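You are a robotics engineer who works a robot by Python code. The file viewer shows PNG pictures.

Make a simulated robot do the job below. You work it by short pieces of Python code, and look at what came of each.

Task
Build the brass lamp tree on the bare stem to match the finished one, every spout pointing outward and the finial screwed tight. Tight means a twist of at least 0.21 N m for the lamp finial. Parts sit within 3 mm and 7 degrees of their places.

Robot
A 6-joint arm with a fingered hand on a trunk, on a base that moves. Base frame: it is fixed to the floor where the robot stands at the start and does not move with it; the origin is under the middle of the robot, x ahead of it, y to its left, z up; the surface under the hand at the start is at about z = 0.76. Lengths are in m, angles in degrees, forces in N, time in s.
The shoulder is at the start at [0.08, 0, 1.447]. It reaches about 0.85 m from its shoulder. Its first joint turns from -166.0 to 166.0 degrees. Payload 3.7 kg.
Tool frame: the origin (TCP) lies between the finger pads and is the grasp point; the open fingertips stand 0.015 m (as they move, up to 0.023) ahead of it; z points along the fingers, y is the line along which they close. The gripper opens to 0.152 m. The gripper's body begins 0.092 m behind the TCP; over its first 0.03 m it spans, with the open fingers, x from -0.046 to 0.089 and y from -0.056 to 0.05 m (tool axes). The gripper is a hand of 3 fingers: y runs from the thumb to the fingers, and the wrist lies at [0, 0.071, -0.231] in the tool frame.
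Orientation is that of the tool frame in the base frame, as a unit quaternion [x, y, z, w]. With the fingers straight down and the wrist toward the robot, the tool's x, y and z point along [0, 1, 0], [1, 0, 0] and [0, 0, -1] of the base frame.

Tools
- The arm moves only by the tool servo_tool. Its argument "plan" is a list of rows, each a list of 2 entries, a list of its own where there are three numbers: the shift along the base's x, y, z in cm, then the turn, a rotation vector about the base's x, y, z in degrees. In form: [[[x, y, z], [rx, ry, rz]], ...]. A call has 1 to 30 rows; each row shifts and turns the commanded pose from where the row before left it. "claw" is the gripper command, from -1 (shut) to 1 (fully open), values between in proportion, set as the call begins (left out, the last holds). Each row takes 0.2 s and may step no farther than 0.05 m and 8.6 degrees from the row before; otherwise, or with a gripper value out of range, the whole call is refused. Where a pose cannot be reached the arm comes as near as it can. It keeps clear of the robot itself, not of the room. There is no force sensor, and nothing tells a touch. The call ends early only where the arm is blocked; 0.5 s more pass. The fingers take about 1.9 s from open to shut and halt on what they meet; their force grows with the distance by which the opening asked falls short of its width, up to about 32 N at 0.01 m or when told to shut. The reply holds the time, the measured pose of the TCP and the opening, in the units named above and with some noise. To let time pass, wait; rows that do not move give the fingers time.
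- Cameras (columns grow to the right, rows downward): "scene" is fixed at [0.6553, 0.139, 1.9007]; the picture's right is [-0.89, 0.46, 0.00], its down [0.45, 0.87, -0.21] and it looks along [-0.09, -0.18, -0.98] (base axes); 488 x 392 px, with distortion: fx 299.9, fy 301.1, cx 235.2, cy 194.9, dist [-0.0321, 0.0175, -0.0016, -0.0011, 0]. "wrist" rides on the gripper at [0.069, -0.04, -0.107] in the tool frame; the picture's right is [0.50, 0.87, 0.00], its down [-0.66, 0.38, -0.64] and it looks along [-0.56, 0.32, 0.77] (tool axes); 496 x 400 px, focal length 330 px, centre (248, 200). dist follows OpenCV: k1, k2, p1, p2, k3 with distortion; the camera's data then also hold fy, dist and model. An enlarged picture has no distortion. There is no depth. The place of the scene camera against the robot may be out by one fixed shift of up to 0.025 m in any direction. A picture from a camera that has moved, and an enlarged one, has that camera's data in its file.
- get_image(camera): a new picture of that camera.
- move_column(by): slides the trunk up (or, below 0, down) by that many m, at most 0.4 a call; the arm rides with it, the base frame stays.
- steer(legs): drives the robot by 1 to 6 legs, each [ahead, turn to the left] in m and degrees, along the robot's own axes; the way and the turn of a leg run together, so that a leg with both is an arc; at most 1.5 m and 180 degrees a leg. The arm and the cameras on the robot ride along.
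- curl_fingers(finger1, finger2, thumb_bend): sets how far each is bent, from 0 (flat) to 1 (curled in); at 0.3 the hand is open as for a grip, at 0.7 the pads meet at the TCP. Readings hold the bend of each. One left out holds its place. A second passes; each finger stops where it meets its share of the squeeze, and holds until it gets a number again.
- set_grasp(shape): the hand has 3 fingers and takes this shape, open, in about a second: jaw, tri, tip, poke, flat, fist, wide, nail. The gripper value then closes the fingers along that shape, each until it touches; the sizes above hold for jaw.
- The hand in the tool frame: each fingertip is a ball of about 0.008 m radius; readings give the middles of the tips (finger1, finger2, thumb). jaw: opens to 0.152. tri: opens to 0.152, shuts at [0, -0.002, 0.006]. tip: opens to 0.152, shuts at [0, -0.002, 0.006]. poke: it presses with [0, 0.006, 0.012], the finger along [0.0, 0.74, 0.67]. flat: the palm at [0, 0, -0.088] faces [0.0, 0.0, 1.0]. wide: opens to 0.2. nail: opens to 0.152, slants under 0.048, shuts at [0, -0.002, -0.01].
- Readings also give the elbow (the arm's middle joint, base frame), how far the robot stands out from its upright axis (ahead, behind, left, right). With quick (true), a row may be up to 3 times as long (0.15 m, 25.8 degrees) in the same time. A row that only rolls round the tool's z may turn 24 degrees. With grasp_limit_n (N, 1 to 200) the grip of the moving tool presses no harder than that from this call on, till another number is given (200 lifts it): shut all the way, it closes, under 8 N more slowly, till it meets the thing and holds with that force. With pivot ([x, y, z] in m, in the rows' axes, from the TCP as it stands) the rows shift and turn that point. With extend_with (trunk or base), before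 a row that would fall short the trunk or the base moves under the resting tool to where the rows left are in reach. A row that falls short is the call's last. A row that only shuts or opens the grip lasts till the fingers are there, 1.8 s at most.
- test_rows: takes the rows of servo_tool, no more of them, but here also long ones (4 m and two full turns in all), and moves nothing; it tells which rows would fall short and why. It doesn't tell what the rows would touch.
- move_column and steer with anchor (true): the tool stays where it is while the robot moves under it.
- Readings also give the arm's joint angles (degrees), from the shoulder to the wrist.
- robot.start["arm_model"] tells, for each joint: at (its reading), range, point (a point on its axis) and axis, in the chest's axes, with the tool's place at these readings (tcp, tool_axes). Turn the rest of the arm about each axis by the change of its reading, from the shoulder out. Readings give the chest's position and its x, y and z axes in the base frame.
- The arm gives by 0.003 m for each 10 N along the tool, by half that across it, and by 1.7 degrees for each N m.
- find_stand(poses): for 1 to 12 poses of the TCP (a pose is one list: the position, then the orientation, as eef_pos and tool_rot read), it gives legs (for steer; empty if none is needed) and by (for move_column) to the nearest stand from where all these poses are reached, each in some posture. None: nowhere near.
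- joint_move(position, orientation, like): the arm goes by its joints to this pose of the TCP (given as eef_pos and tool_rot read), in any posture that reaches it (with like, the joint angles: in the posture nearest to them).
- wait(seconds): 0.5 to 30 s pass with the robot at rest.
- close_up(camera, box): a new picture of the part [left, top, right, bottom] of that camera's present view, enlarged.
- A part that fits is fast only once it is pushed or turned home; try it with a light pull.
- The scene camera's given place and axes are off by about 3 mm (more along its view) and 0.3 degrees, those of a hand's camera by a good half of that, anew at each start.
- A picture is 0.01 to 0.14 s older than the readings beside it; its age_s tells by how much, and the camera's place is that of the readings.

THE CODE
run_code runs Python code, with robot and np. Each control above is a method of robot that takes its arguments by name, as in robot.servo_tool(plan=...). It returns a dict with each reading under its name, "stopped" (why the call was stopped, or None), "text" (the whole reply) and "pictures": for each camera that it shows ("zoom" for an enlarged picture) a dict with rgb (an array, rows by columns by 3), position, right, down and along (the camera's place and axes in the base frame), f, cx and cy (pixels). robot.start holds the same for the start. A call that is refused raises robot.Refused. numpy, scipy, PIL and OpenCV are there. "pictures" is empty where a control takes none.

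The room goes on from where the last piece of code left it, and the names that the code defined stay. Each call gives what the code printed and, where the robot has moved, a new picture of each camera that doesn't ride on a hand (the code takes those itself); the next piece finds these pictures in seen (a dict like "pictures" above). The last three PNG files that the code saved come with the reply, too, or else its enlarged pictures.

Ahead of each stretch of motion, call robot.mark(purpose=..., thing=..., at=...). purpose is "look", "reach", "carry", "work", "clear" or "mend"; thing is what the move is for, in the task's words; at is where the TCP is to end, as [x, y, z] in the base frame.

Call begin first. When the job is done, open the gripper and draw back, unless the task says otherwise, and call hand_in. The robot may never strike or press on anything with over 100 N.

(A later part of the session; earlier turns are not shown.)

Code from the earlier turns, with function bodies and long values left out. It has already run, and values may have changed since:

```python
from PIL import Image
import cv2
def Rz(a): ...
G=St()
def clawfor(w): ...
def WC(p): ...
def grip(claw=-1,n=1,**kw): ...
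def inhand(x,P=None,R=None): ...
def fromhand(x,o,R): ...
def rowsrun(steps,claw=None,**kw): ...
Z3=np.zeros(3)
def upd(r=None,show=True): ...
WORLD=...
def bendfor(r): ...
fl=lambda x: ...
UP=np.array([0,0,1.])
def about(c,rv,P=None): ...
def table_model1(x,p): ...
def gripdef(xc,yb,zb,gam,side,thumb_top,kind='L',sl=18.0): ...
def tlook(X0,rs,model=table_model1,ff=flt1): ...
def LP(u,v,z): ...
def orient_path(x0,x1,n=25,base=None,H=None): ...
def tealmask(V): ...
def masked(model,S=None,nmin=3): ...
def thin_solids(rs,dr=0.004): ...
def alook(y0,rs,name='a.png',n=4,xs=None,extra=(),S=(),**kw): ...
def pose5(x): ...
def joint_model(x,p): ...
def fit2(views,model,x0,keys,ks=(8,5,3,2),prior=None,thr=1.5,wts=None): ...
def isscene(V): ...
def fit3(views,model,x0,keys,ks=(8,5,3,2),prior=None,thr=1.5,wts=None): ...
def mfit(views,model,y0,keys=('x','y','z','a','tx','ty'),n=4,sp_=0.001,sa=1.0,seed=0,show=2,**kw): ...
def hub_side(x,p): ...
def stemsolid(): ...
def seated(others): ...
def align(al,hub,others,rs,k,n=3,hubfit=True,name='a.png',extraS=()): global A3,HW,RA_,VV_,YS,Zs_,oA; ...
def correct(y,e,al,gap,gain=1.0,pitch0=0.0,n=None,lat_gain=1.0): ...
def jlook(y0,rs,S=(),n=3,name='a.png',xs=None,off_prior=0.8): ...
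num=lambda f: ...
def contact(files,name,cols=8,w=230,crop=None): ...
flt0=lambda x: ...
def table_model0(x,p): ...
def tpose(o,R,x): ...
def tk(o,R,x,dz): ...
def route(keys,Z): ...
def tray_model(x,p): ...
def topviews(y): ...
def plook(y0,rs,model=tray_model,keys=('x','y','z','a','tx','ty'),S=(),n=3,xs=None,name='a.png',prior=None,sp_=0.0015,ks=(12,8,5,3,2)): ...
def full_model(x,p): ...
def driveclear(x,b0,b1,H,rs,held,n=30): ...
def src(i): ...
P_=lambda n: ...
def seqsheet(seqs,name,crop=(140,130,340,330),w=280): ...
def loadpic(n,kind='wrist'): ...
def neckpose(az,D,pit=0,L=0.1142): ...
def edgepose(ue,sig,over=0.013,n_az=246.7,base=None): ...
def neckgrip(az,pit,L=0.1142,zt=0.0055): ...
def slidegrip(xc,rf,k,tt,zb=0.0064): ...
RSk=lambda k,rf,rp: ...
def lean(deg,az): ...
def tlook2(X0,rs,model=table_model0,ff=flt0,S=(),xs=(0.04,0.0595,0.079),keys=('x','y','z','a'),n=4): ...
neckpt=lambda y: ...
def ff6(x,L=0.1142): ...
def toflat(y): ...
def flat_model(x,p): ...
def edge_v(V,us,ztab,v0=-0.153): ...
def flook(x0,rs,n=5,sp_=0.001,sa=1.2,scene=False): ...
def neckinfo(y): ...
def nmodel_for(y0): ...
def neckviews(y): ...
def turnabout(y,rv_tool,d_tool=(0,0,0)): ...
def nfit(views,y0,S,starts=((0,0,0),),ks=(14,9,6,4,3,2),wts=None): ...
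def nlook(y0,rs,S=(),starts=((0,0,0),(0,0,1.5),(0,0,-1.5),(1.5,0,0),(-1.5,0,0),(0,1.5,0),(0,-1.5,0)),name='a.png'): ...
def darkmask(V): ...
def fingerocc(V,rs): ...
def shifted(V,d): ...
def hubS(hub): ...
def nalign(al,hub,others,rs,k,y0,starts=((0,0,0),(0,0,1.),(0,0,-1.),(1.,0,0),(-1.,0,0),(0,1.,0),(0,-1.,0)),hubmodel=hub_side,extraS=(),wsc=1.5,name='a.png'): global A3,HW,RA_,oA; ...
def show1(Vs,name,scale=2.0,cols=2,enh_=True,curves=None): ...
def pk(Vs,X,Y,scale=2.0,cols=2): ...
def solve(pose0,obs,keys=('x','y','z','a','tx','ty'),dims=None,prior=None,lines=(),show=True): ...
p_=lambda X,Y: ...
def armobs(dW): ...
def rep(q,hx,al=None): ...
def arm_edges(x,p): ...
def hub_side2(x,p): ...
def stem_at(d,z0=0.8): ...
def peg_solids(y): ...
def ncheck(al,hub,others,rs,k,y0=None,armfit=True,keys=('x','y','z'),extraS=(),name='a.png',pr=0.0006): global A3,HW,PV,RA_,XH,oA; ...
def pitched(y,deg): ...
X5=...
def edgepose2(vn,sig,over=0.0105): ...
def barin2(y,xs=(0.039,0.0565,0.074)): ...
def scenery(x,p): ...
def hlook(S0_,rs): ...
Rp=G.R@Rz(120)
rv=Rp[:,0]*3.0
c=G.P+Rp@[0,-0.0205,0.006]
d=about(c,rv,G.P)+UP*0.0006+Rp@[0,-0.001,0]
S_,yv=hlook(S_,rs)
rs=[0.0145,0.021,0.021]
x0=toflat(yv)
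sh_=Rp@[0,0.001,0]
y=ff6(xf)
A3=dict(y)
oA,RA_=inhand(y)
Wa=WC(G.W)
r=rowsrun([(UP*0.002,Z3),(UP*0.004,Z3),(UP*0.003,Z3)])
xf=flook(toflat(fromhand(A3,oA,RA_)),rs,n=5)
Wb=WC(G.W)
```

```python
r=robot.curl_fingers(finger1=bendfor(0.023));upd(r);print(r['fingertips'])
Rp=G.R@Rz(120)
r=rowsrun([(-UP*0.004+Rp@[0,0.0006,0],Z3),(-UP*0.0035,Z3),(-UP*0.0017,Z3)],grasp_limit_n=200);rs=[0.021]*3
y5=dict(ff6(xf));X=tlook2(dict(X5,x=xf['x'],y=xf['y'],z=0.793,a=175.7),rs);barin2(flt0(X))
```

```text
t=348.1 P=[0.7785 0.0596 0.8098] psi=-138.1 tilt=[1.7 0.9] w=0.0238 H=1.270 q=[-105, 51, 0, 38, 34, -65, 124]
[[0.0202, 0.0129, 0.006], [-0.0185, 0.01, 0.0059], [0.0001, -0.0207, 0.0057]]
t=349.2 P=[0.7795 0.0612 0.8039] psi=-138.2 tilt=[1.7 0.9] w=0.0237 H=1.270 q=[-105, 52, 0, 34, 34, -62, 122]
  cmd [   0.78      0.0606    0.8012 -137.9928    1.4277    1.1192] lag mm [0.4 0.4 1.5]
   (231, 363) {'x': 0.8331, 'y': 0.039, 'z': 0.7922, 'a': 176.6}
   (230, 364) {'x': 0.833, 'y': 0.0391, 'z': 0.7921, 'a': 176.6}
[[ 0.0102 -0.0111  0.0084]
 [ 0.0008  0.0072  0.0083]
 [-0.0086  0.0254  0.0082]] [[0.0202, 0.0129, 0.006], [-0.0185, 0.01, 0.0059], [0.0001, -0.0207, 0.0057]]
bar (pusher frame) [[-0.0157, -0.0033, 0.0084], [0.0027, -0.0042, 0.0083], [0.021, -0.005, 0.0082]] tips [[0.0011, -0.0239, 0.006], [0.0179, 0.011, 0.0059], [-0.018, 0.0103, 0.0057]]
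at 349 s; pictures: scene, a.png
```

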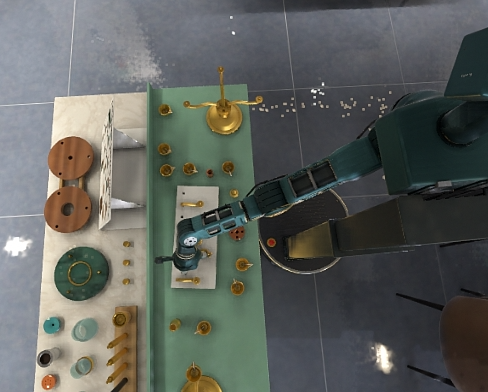

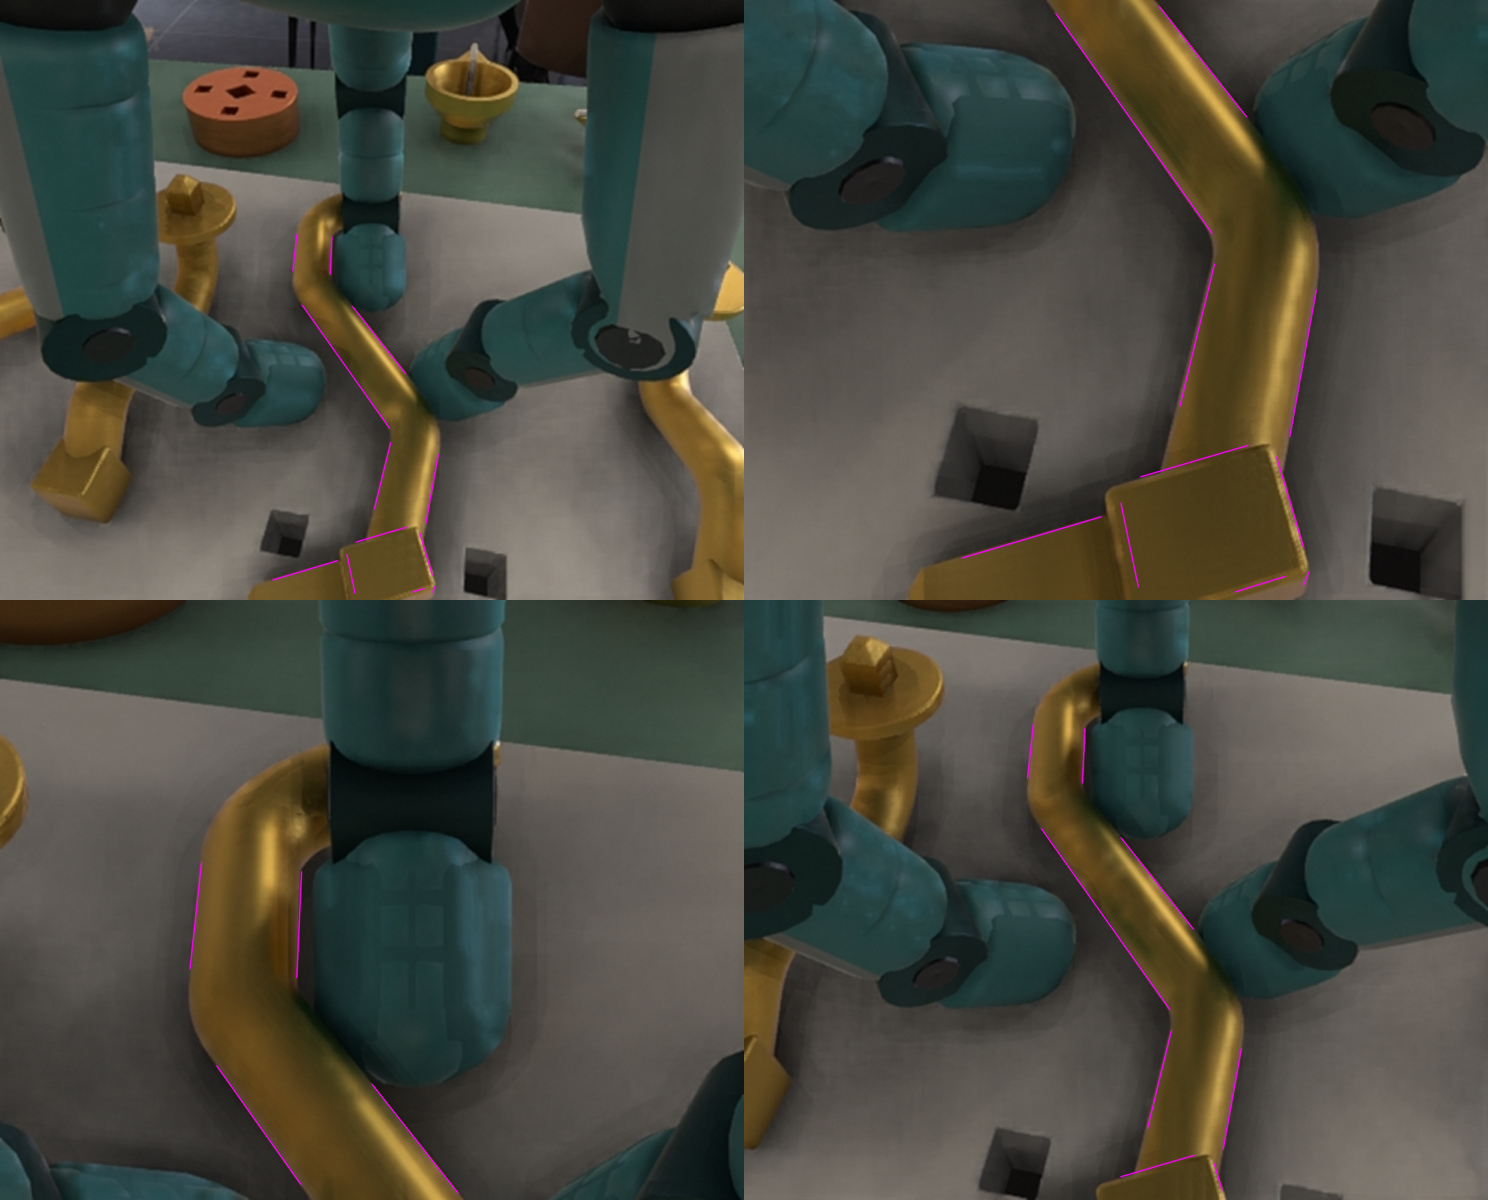

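```python
Rp=G.R@Rz(120)
r=rowsrun([(-UP*0.0015+Rp@[0.001,-0.0005,0],Z3)]);print(r['fingertips'])
X=tlook2(X,rs);barin2(flt0(X))
```

```text
t=349.9 P=[0.7811 0.0614 0.8023] psi=-138.0 tilt=[1.6 0.6] w=0.0229 H=1.270 q=[-105, 51, 0, 35, 34, -62, 122]
  cmd [   0.7791    0.0599    0.7997 -137.9928    1.4277    1.1192] lag mm [2.2 0.7 2.6]
[[0.0194, 0.0104, 0.0057], [-0.0185, 0.01, 0.0059], [0.0001, -0.0207, 0.0057]]
   (219, 354) {'x': 0.8348, 'y': 0.0395, 'z': 0.7905, 'a': 176.8}
   (217, 354) {'x': 0.8348, 'y': 0.0395, 'z': 0.7905, 'a': 176.8}
[[ 0.0101 -0.0112  0.0086]
 [ 0.0007  0.007   0.0084]
 [-0.0087  0.0253  0.0082]] [[0.0194, 0.0104, 0.0057], [-0.0185, 0.01, 0.0059], [0.0001, -0.0207, 0.0057]]
bar (pusher frame) [[-0.0158, -0.0031, 0.0086], [0.0025, -0.004, 0.0085], [0.021, -0.0048, 0.0083]] tips [[-0.0007, -0.022, 0.0057], [0.0179, 0.011, 0.0059], [-0.018, 0.0103, 0.0057]]
at 350 s; pictures: scene, a.png
```

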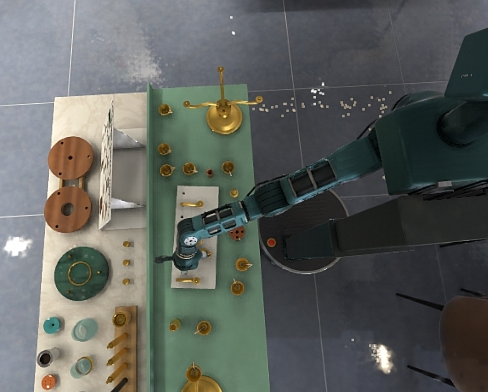

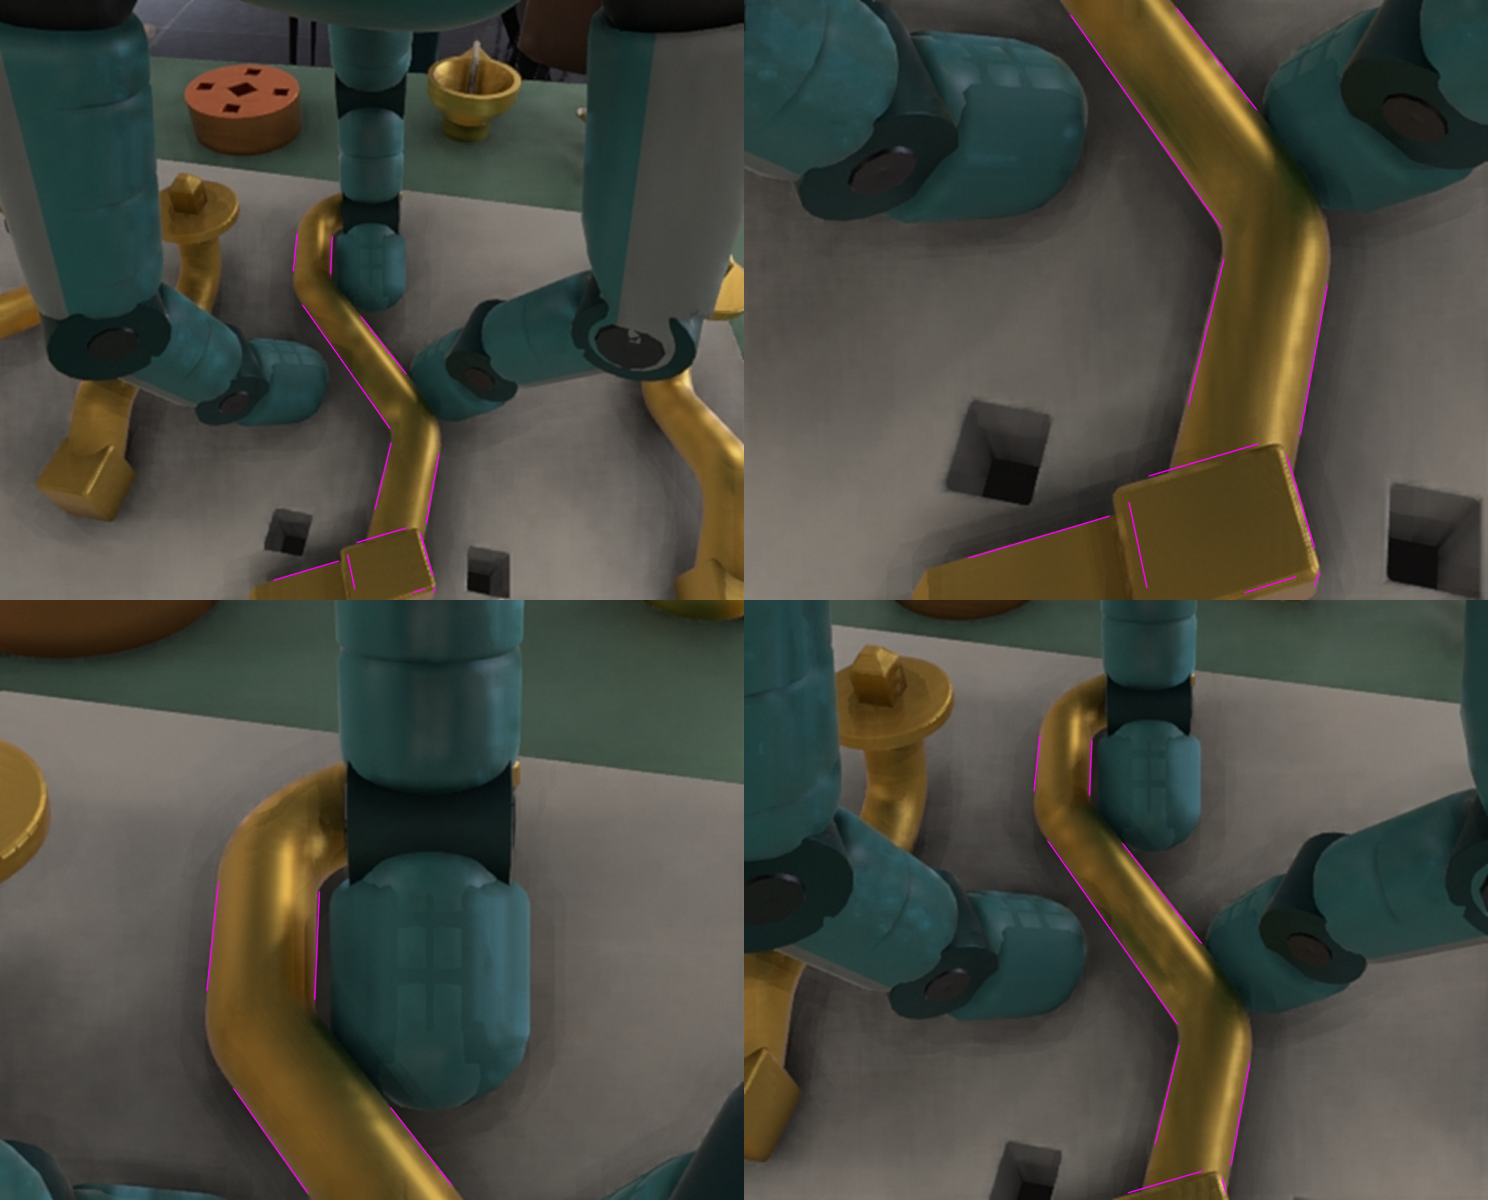

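```python
r=robot.curl_fingers(finger1=bendfor(0.0075));upd(r);print(r['bend']);rs=[0.013,0.022,0.022]
x0=toflat(flt0(X));sh_=G.R@Rz(120)@[0,0.003,0];x0['x']+=sh_[0];x0['y']+=sh_[1];x0['z']=0.7925
xf=flook(x0,rs,n=8);barin2(ff6(xf))
```

```text
t=350.9 P=[0.78   0.0582 0.8032] psi=-138.2 tilt=[1.4 0.5] w=0.0173 H=1.268 q=[-105, 51, 0, 35, 34, -63, 122]
[0.66, 0.63, 0.64]
   77 {'x': 0.8326, 'y': 0.0436, 'z': 0.7836, 'a': 176.1, 'tx': 6.2, 'ty': 5.1}
   67 {'x': 0.8369, 'y': 0.0427, 'z': 0.8002, 'a': 175.1, 'tx': 2.1, 'ty': -0.1}
own [-5.86 -5.55] a 176.1 heights [(0, np.float64(0.7844)), (0.0284, np.float64(0.7887)), (0.0825, np.float64(0.7921)), (0.108, np.float64(0.7952)), (0.1142, np.float64(0.7981))] neck u 0.0885 v 0.5477 z 0.7963
bar (pusher frame) [[-0.0166, 0.0044, 0.0138], [0.0017, 0.0036, 0.0128], [0.02, 0.0029, 0.0117]] tips [[-0.0004, -0.0161, 0.0067], [0.0179, 0.011, 0.0059], [-0.018, 0.0103, 0.0057]]
at 351 s; pictures: scene, a.png
```

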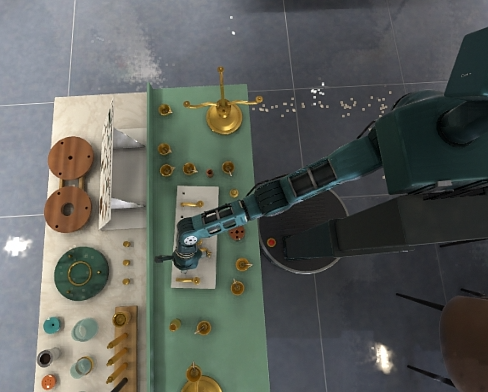

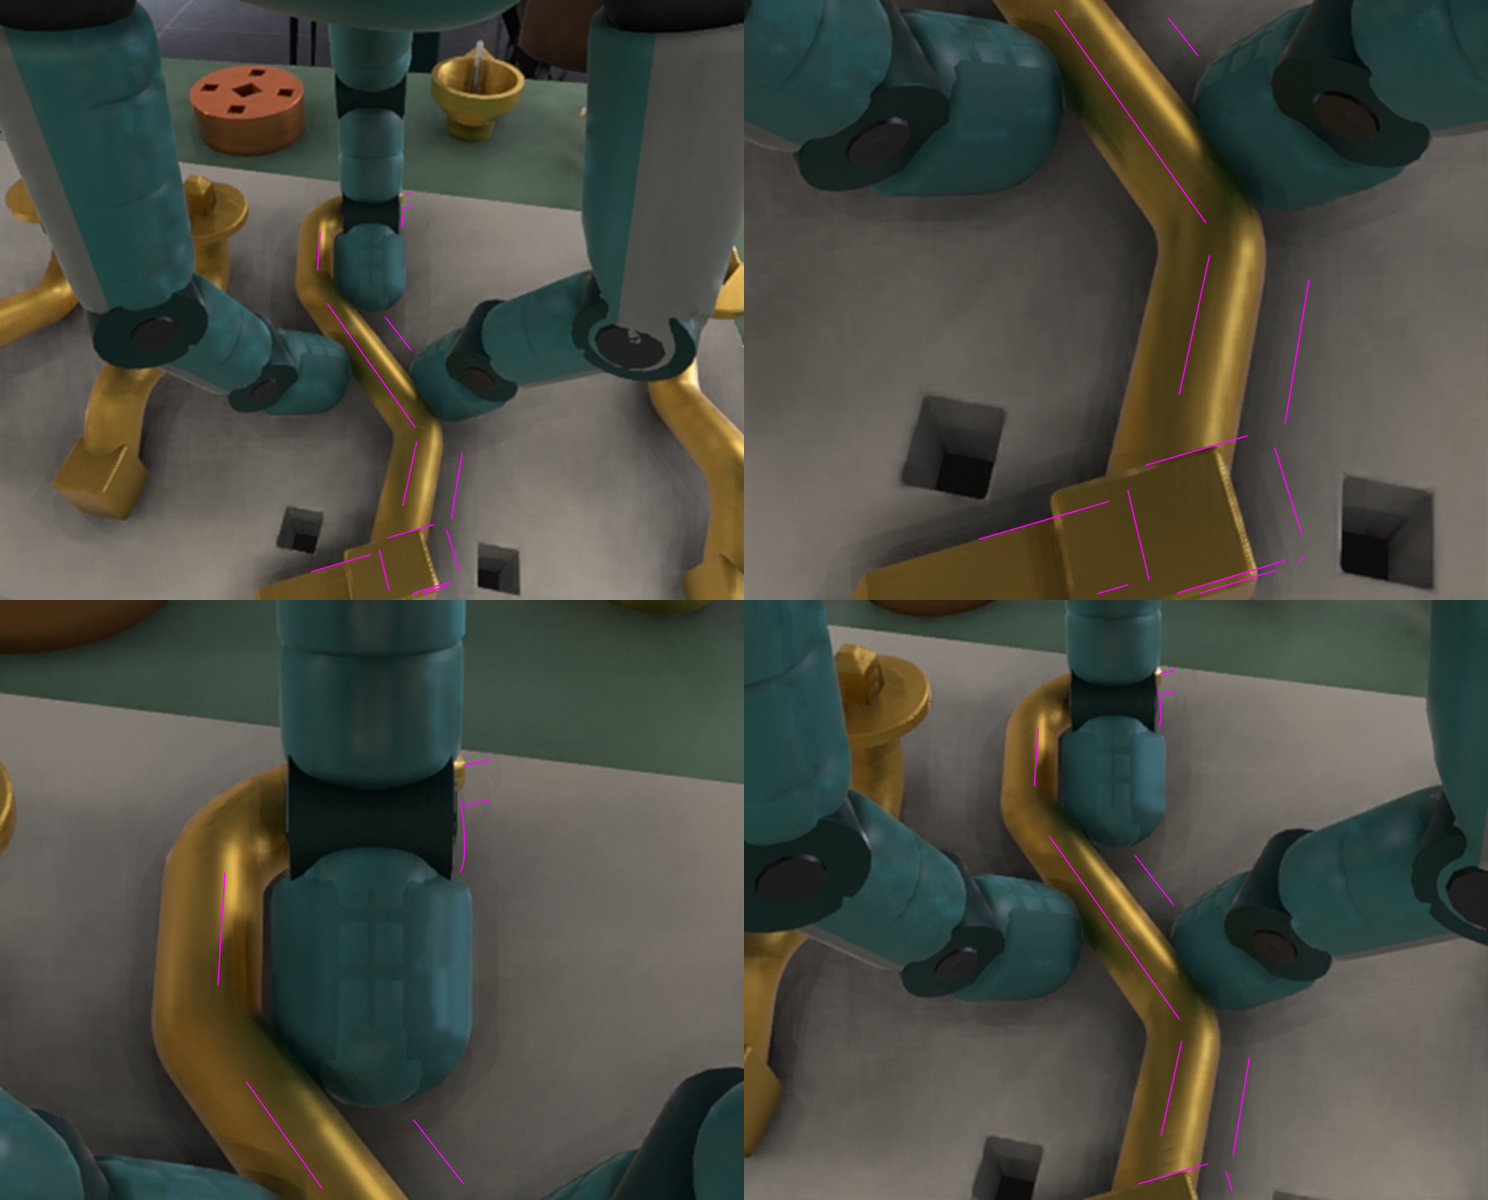

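```python
r=rowsrun([(UP*0.0012,Z3),(UP*0.001,Z3),(Z3,Z3),(Z3,Z3)]);print(r['fingertips'],r['bend'])
x0=toflat(flt0(X));x0['z']=0.7925
yy=fromhand(A3,oA,RA_);xf=flook(toflat(yy),rs,n=8);barin2(ff6(xf))
```

```text
t=351.8 P=[0.7809 0.0583 0.8036] psi=-138.1 tilt=[1.4 0.6] w=0.0179 H=1.268 q=[-105, 51, 0, 36, 34, -63, 123]
  cmd [   0.7791    0.0599    0.8019 -137.9928    1.4277    1.1192] lag mm [ 1.3 -1.6  1.8]
[[0.014, 0.0081, 0.008], [-0.0185, 0.01, 0.0059], [0.0001, -0.0207, 0.0057]] [0.65, 0.63, 0.64]
   139 {'x': 0.836, 'y': 0.0357, 'z': 0.7939, 'a': 176.3, 'tx': 2.7, 'ty': 0.6}
   138 {'x': 0.836, 'y': 0.0356, 'z': 0.7942, 'a': 176.3, 'tx': 2.3, 'ty': 0.5}
own [-2.64 -0.76] a 176.3 heights [(0, np.float64(0.7943)), (0.0284, np.float64(0.7954)), (0.0825, np.float64(0.7953)), (0.108, np.float64(0.7959)), (0.1142, np.float64(0.797))] neck u 0.0940 v 0.5416 z 0.7963
bar (pusher frame) [[-0.0172, -0.0038, 0.008], [0.0012, -0.0045, 0.0082], [0.0196, -0.0053, 0.0083]] tips [[0.0, -0.0162, 0.008], [0.0179, 0.011, 0.0059], [-0.018, 0.0103, 0.0057]]
at 352 s; pictures: scene, a.png
```

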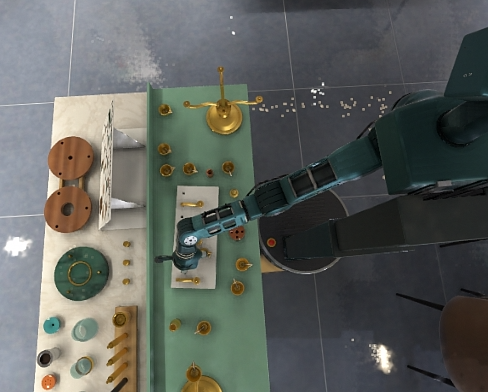

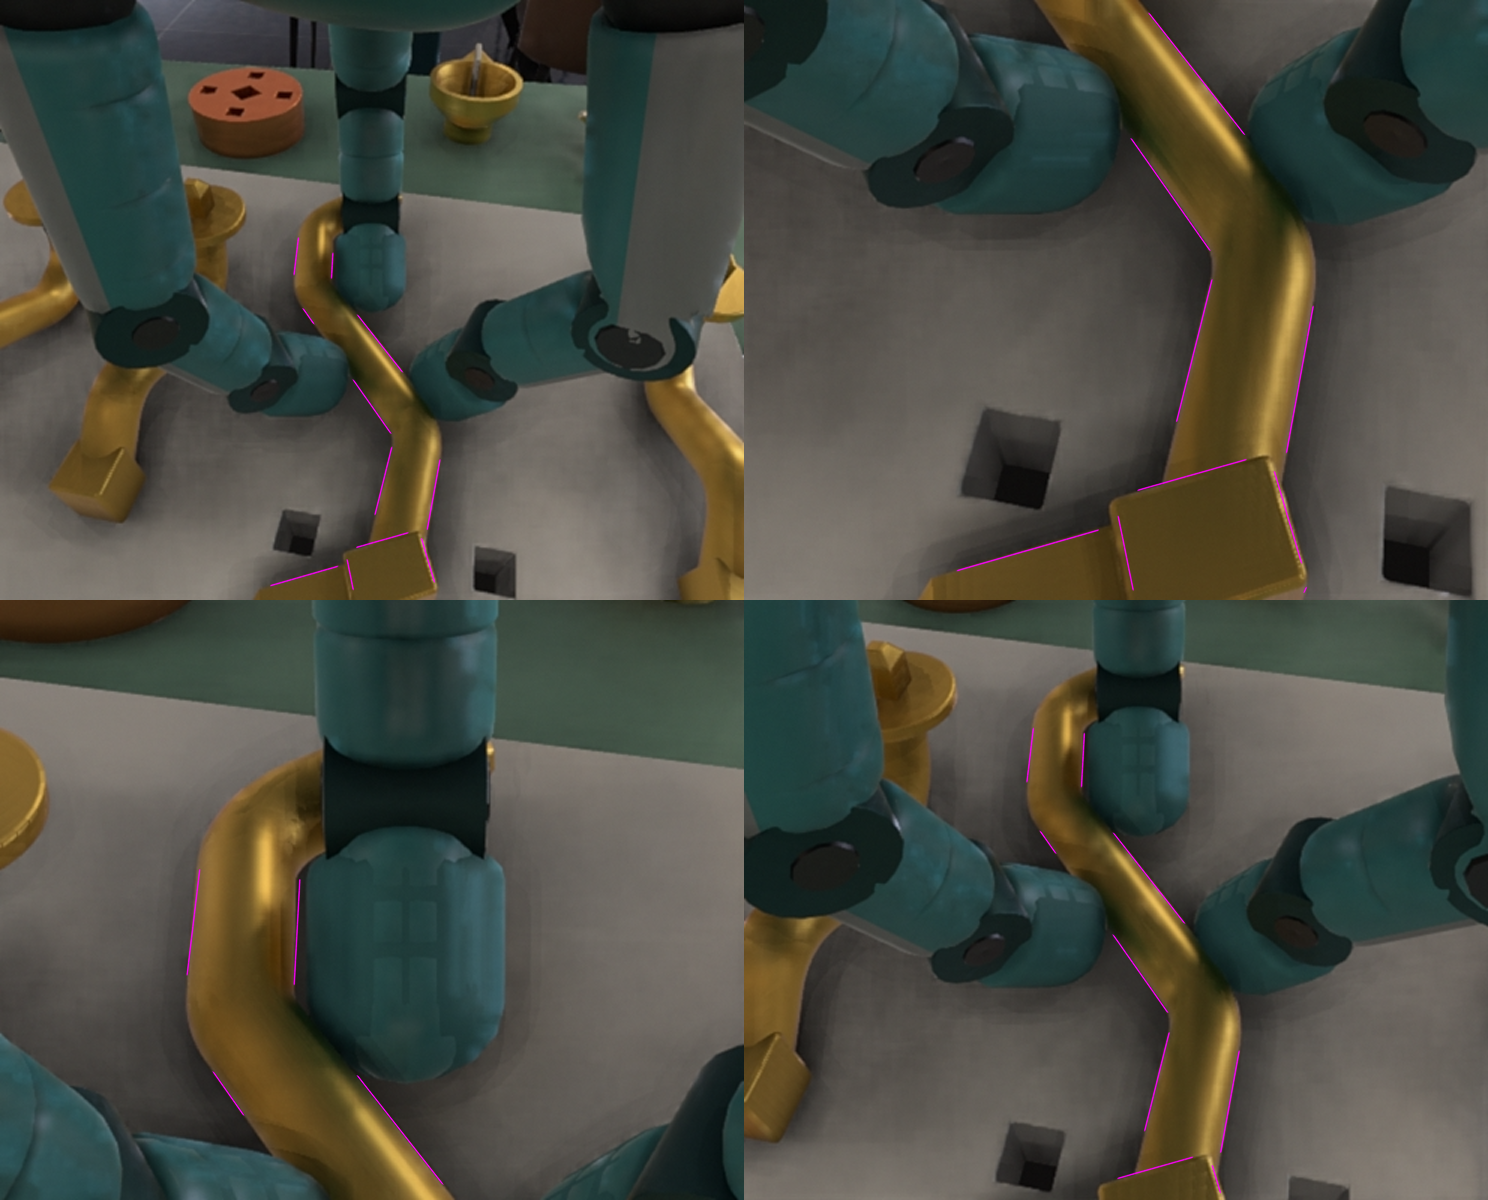

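```python
Rp=G.R@Rz(120);rv=Rp[:,0]*4.5;c=G.P+Rp@[0,0.005,0.006];d=about(c,rv,G.P);print(d,rv)
r=rowsrun([(d*0.6,rv*0.6),(d*0.4,rv*0.4),(Z3,Z3),(Z3,Z3)]);print(r['fingertips'],r['bend'])
x0=dict(xf);sh_=Rp@[0,0.002,0];x0['x']+=sh_[0];x0['y']+=sh_[1]
xf=flook(x0,rs,n=8);barin2(ff6(xf))
```

```text
[-0.0001  0.0005  0.0004] [-4.403  -0.929   0.0258]
t=353.0 P=[0.7788 0.0608 0.8044] psi=-138.3 tilt=[-3.  -0.1] w=0.0166 H=1.268 q=[-107, 48, 0, 42, 28, -64, 126]
  cmd [   0.779     0.0604    0.8023 -137.9985   -2.9754    0.1902] lag mm [0.1 0.4 1.7]
[[0.0126, 0.0072, 0.0085], [-0.0182, 0.0109, 0.0062], [-0.0002, -0.0214, 0.0065]] [0.65, 0.63, 0.64]
   151 {'x': 0.8342, 'y': 0.0384, 'z': 0.7949, 'a': 176.4, 'tx': 0.2, 'ty': 0.7}
   145 {'x': 0.8341, 'y': 0.0384, 'z': 0.7948, 'a': 176.4, 'tx': 0.2, 'ty': 0.8}
own [-0.12 -0.75] a 176.4 heights [(0, np.float64(0.795)), (0.0284, np.float64(0.7954)), (0.0825, np.float64(0.796)), (0.108, np.float64(0.7964)), (0.1142, np.float64(0.7965))] neck u 0.0913 v 0.5433 z 0.7964
bar (pusher frame) [[-0.0176, -0.0028, 0.0089], [0.0009, -0.0036, 0.0089], [0.0192, -0.0045, 0.0089]] tips [[-0.0001, -0.0145, 0.0085], [0.0185, 0.0103, 0.0062], [-0.0184, 0.0109, 0.0065]]
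at 353 s; pictures: scene, a.png
```

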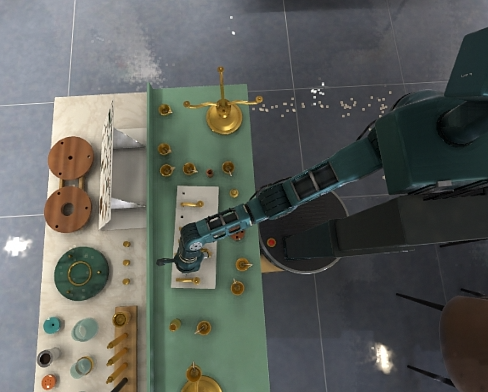

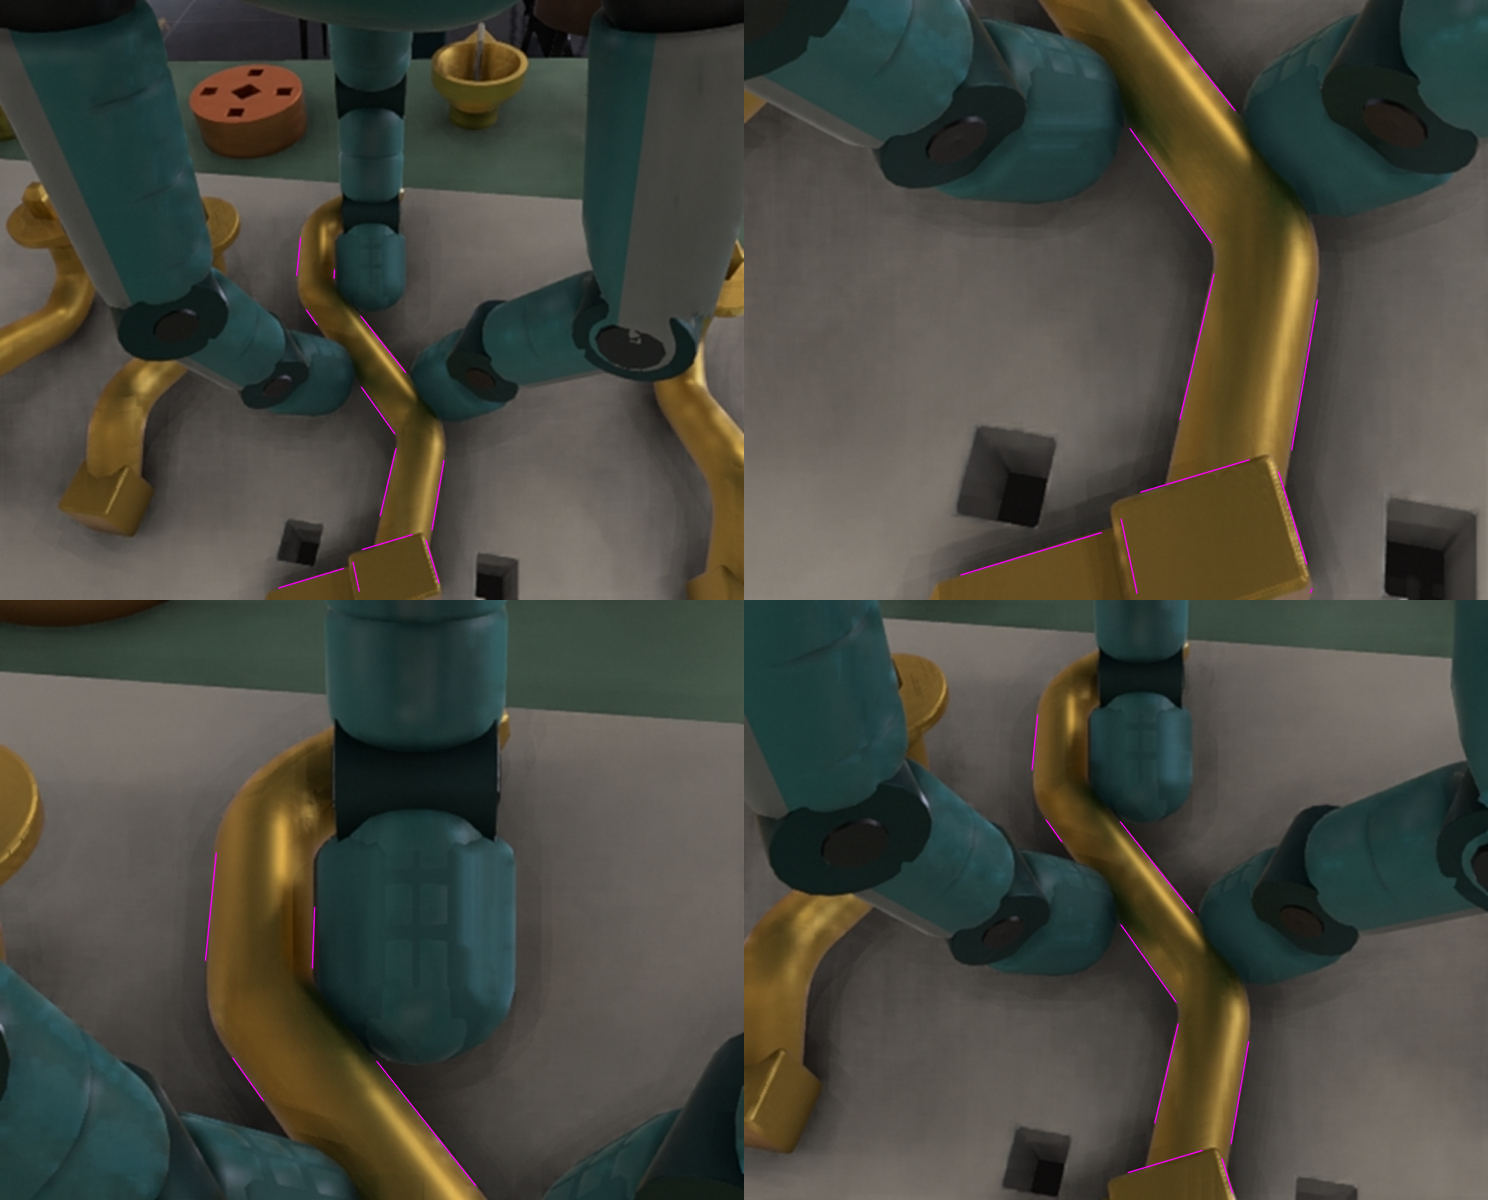

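```python
r=robot.curl_fingers(finger1=bendfor(0.021));upd(r);print(r['fingertips'])
Rp=G.R@Rz(120);rv=Rp[:,0]*1.5+Rp[:,2]*(-2.0);c=G.P+Rp@[0,-0.01,0.006];d=about(c,rv,G.P)-UP*0.0008+Rp@[0,-0.0006,0]
r=rowsrun([(d,rv)]);print(r['fingertips'])
xf=flook(xf,rs,n=5);barin2(ff6(xf))
```

```text
t=354.3 P=[0.7796 0.06   0.8067] psi=-138.2 tilt=[-3.2 -0.3] w=0.0173 H=1.268 q=[-107, 48, 0, 43, 28, -64, 126]
[[0.0127, 0.0071, 0.0114], [-0.0181, 0.0093, 0.0064], [0.0004, -0.0207, 0.0055]]
t=355.0 P=[0.7784 0.0616 0.8033] psi=-136.1 tilt=[-4.3 -0.4] w=0.0242 H=1.269 q=[-107, 48, 0, 42, 28, -65, 124]
  cmd [   0.7788    0.0599    0.8012 -135.9981   -4.4544   -0.1335] lag mm [-0.5  1.5  2.2]
[[0.021, 0.0118, 0.0089], [-0.0181, 0.0093, 0.0064], [0.0004, -0.0207, 0.0055]]
   136 {'x': 0.8347, 'y': 0.0381, 'z': 0.7944, 'a': 176.6, 'tx': 0.6, 'ty': 1.2}
   136 {'x': 0.835, 'y': 0.0378, 'z': 0.795, 'a': 176.3, 'tx': 3.9, 'ty': 0.2}
own [-0.5  -1.22] a 176.6 heights [(0, np.float64(0.7945)), (0.0284, np.float64(0.7952)), (0.0825, np.float64(0.7962)), (0.108, np.float64(0.7968)), (0.1142, np.float64(0.7972))] neck u 0.0920 v 0.5427 z 0.7970
bar (pusher frame) [[-0.0178, -0.0048, 0.0081], [0.0005, -0.0051, 0.008], [0.0189, -0.0054, 0.0079]] tips [[-0.0003, -0.0241, 0.0089], [0.0171, 0.011, 0.0064], [-0.0181, 0.01, 0.0055]]
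at 355 s; pictures: scene, a.png
```

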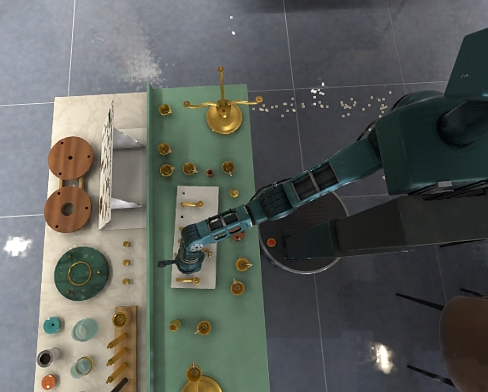

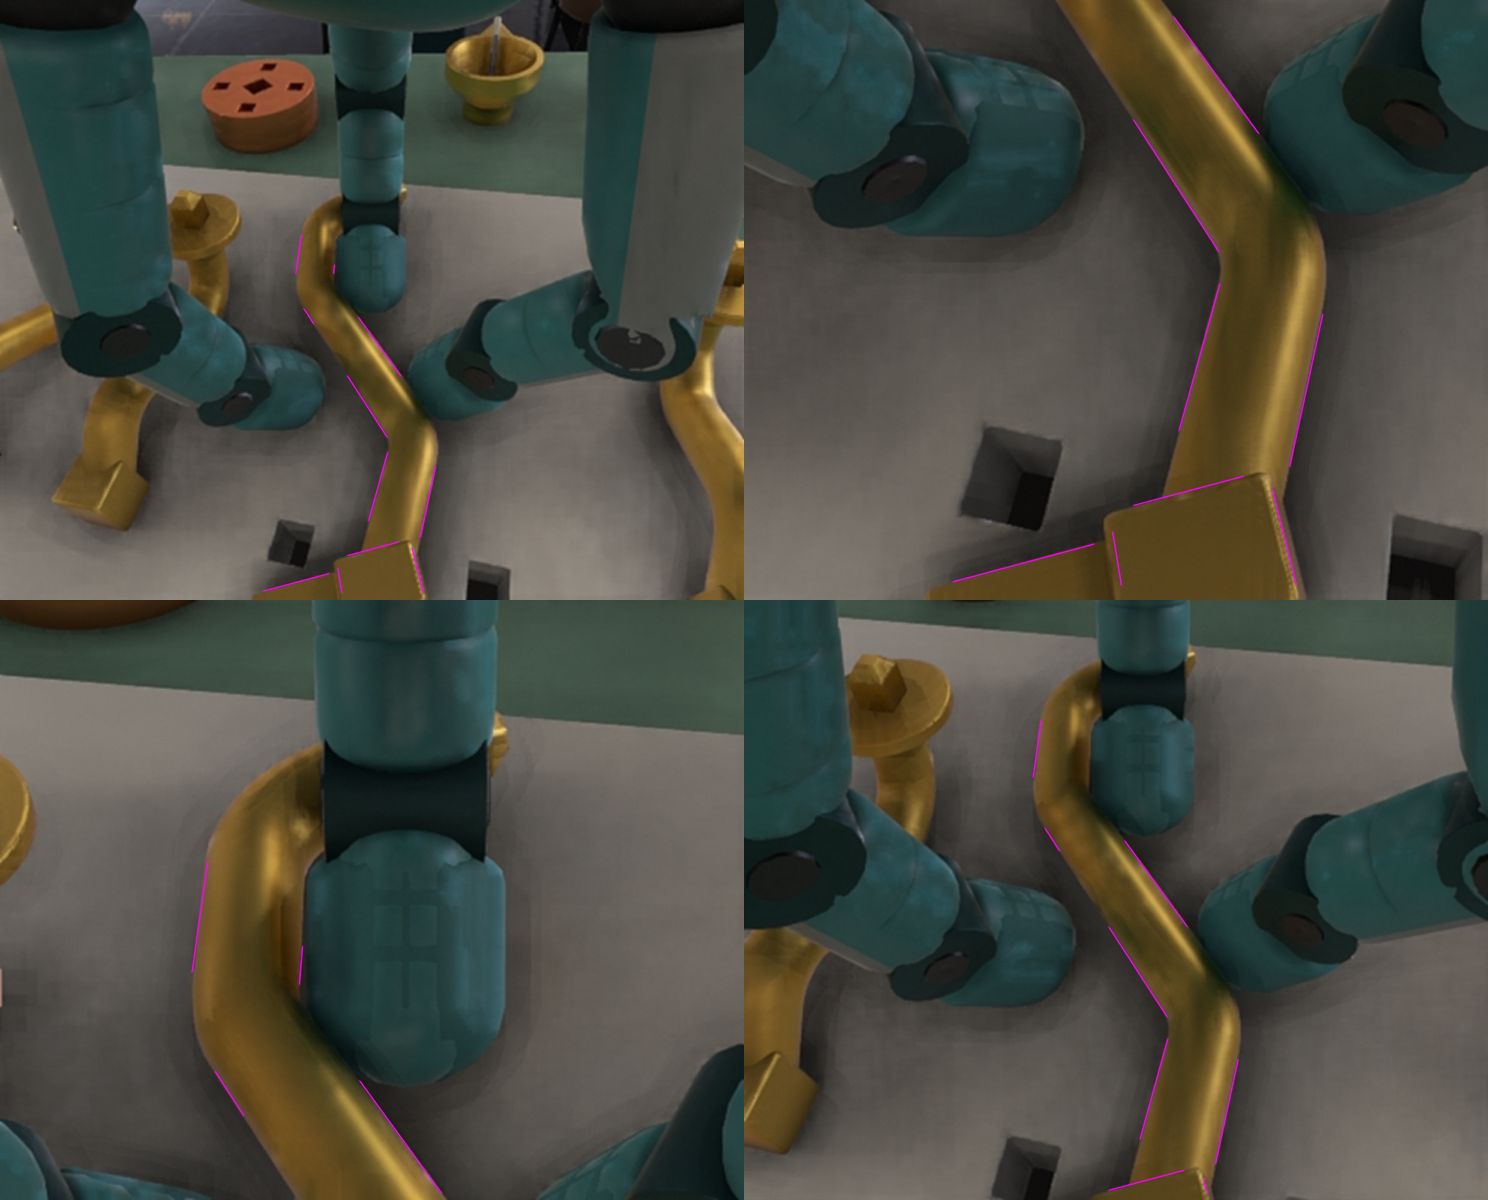

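```python
r=grip(clawfor(0.026),n=2);print(r['shape'])
xf=flook(xf,[0.021]*3,n=5);barin2(ff6(xf))
```

```text
t=355.9 P=[0.778  0.0598 0.8022] psi=-136.1 tilt=[-4.3 -0.3] w=0.0253 H=1.269 q=[-107, 48, 0, 42, 28, -65, 124]
tips [[0.021, 0.0118, 0.0089], [-0.0183, 0.0116, 0.0061], [-0.0004, -0.0223, 0.0066]] bend [0.61, 0.63, 0.62]
jaw
   170 {'x': 0.8348, 'y': 0.0367, 'z': 0.7934, 'a': 177.2, 'tx': 0.4, 'ty': 1.3}
   168 {'x': 0.8348, 'y': 0.0366, 'z': 0.7936, 'a': 177.2, 'tx': 0.4, 'ty': 1.2}
own [-0.37 -1.34] a 177.2 heights [(0, np.float64(0.7934)), (0.0284, np.float64(0.7942)), (0.0825, np.float64(0.7953)), (0.108, np.float64(0.796)), (0.1142, np.float64(0.7963))] neck u 0.0929 v 0.5403 z 0.7961
bar (pusher frame) [[-0.0181, -0.0049, 0.0079], [0.0003, -0.0054, 0.0078], [0.0187, -0.0058, 0.0077]] tips [[-0.0003, -0.0241, 0.0089], [0.0192, 0.01, 0.0061], [-0.0191, 0.0115, 0.0066]]
at 356 s; pictures: scene, a.png
```

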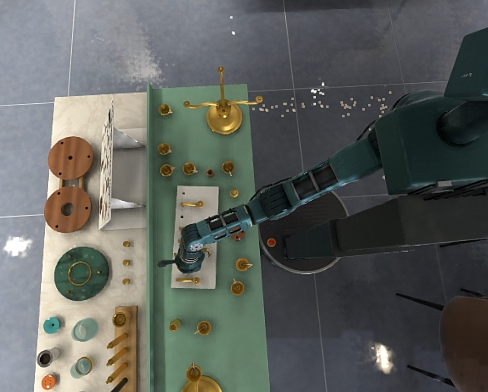

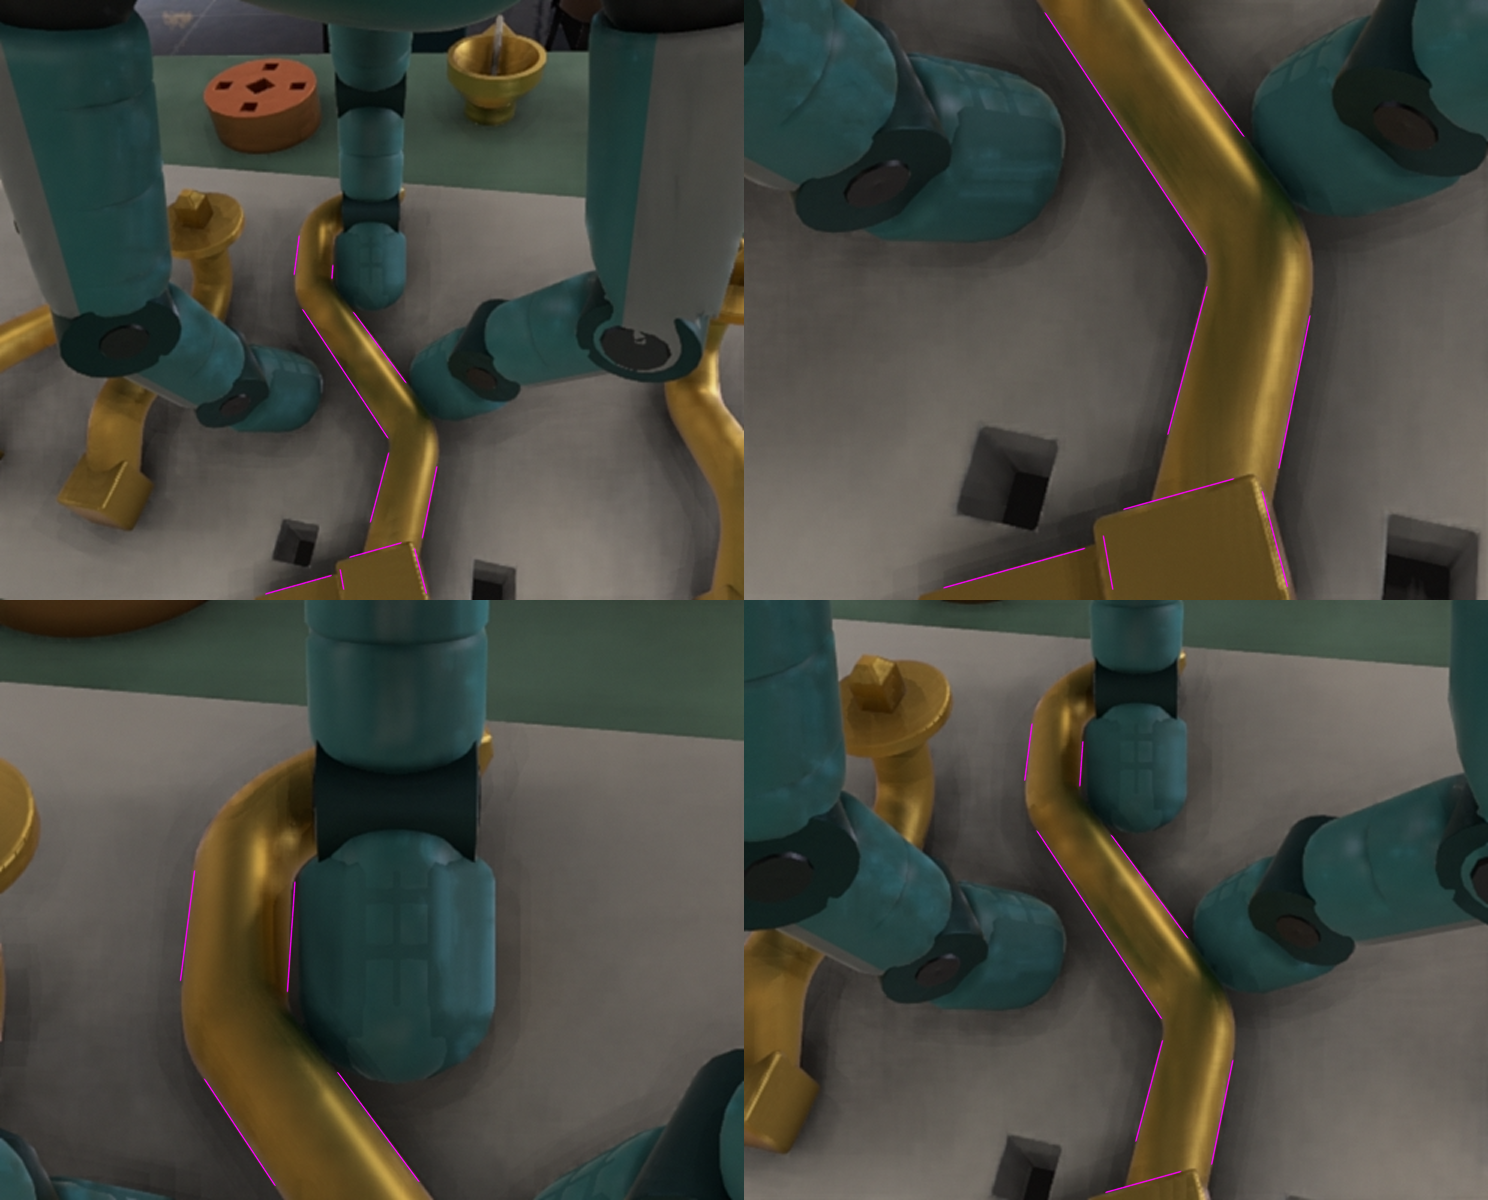

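```python
Rp=G.R@Rz(120)
r=rowsrun([(UP*0.003,Z3),(UP*0.003,Z3),(Z3,Z3),(Z3,Z3),(-UP*0.0035+Rp@[0,-0.001,0],Z3),(-UP*0.0025,Z3)]);print(r['fingertips'],r['bend'])
xf=flook(xf,[0.021]*3,n=5);barin2(ff6(xf))
```

```text
t=357.4 P=[0.7787 0.0586 0.803 ] psi=-136.0 tilt=[-4.3 -0.3] w=0.026 H=1.269 q=[-107, 49, 0, 41, 28, -64, 124]
  cmd [   0.779     0.0589    0.8013 -135.9981   -4.4544   -0.1335] lag mm [ 0.1 -0.2  1.7]
[[0.0188, 0.0108, 0.0059], [-0.0183, 0.0116, 0.0061], [0.0002, -0.0214, 0.0064]] [0.63, 0.63, 0.63]
   169 {'x': 0.8342, 'y': 0.0361, 'z': 0.7943, 'a': 177.3, 'tx': 0.6, 'ty': 1.1}
   159 {'x': 0.8342, 'y': 0.0361, 'z': 0.7943, 'a': 177.3, 'tx': 0.8, 'ty': 1.1}
own [-0.57 -1.16] a 177.3 heights [(0, np.float64(0.7944)), (0.0284, np.float64(0.7951)), (0.0825, np.float64(0.796)), (0.108, np.float64(0.7966)), (0.1142, np.float64(0.797))] neck u 0.0926 v 0.5395 z 0.7967
bar (pusher frame) [[-0.017, -0.004, 0.0078], [0.0014, -0.0045, 0.0078], [0.0198, -0.005, 0.0077]] tips [[-0.0, -0.0217, 0.0059], [0.0192, 0.01, 0.0061], [-0.0186, 0.0105, 0.0064]]
at 357 s; pictures: scene, a.png
```

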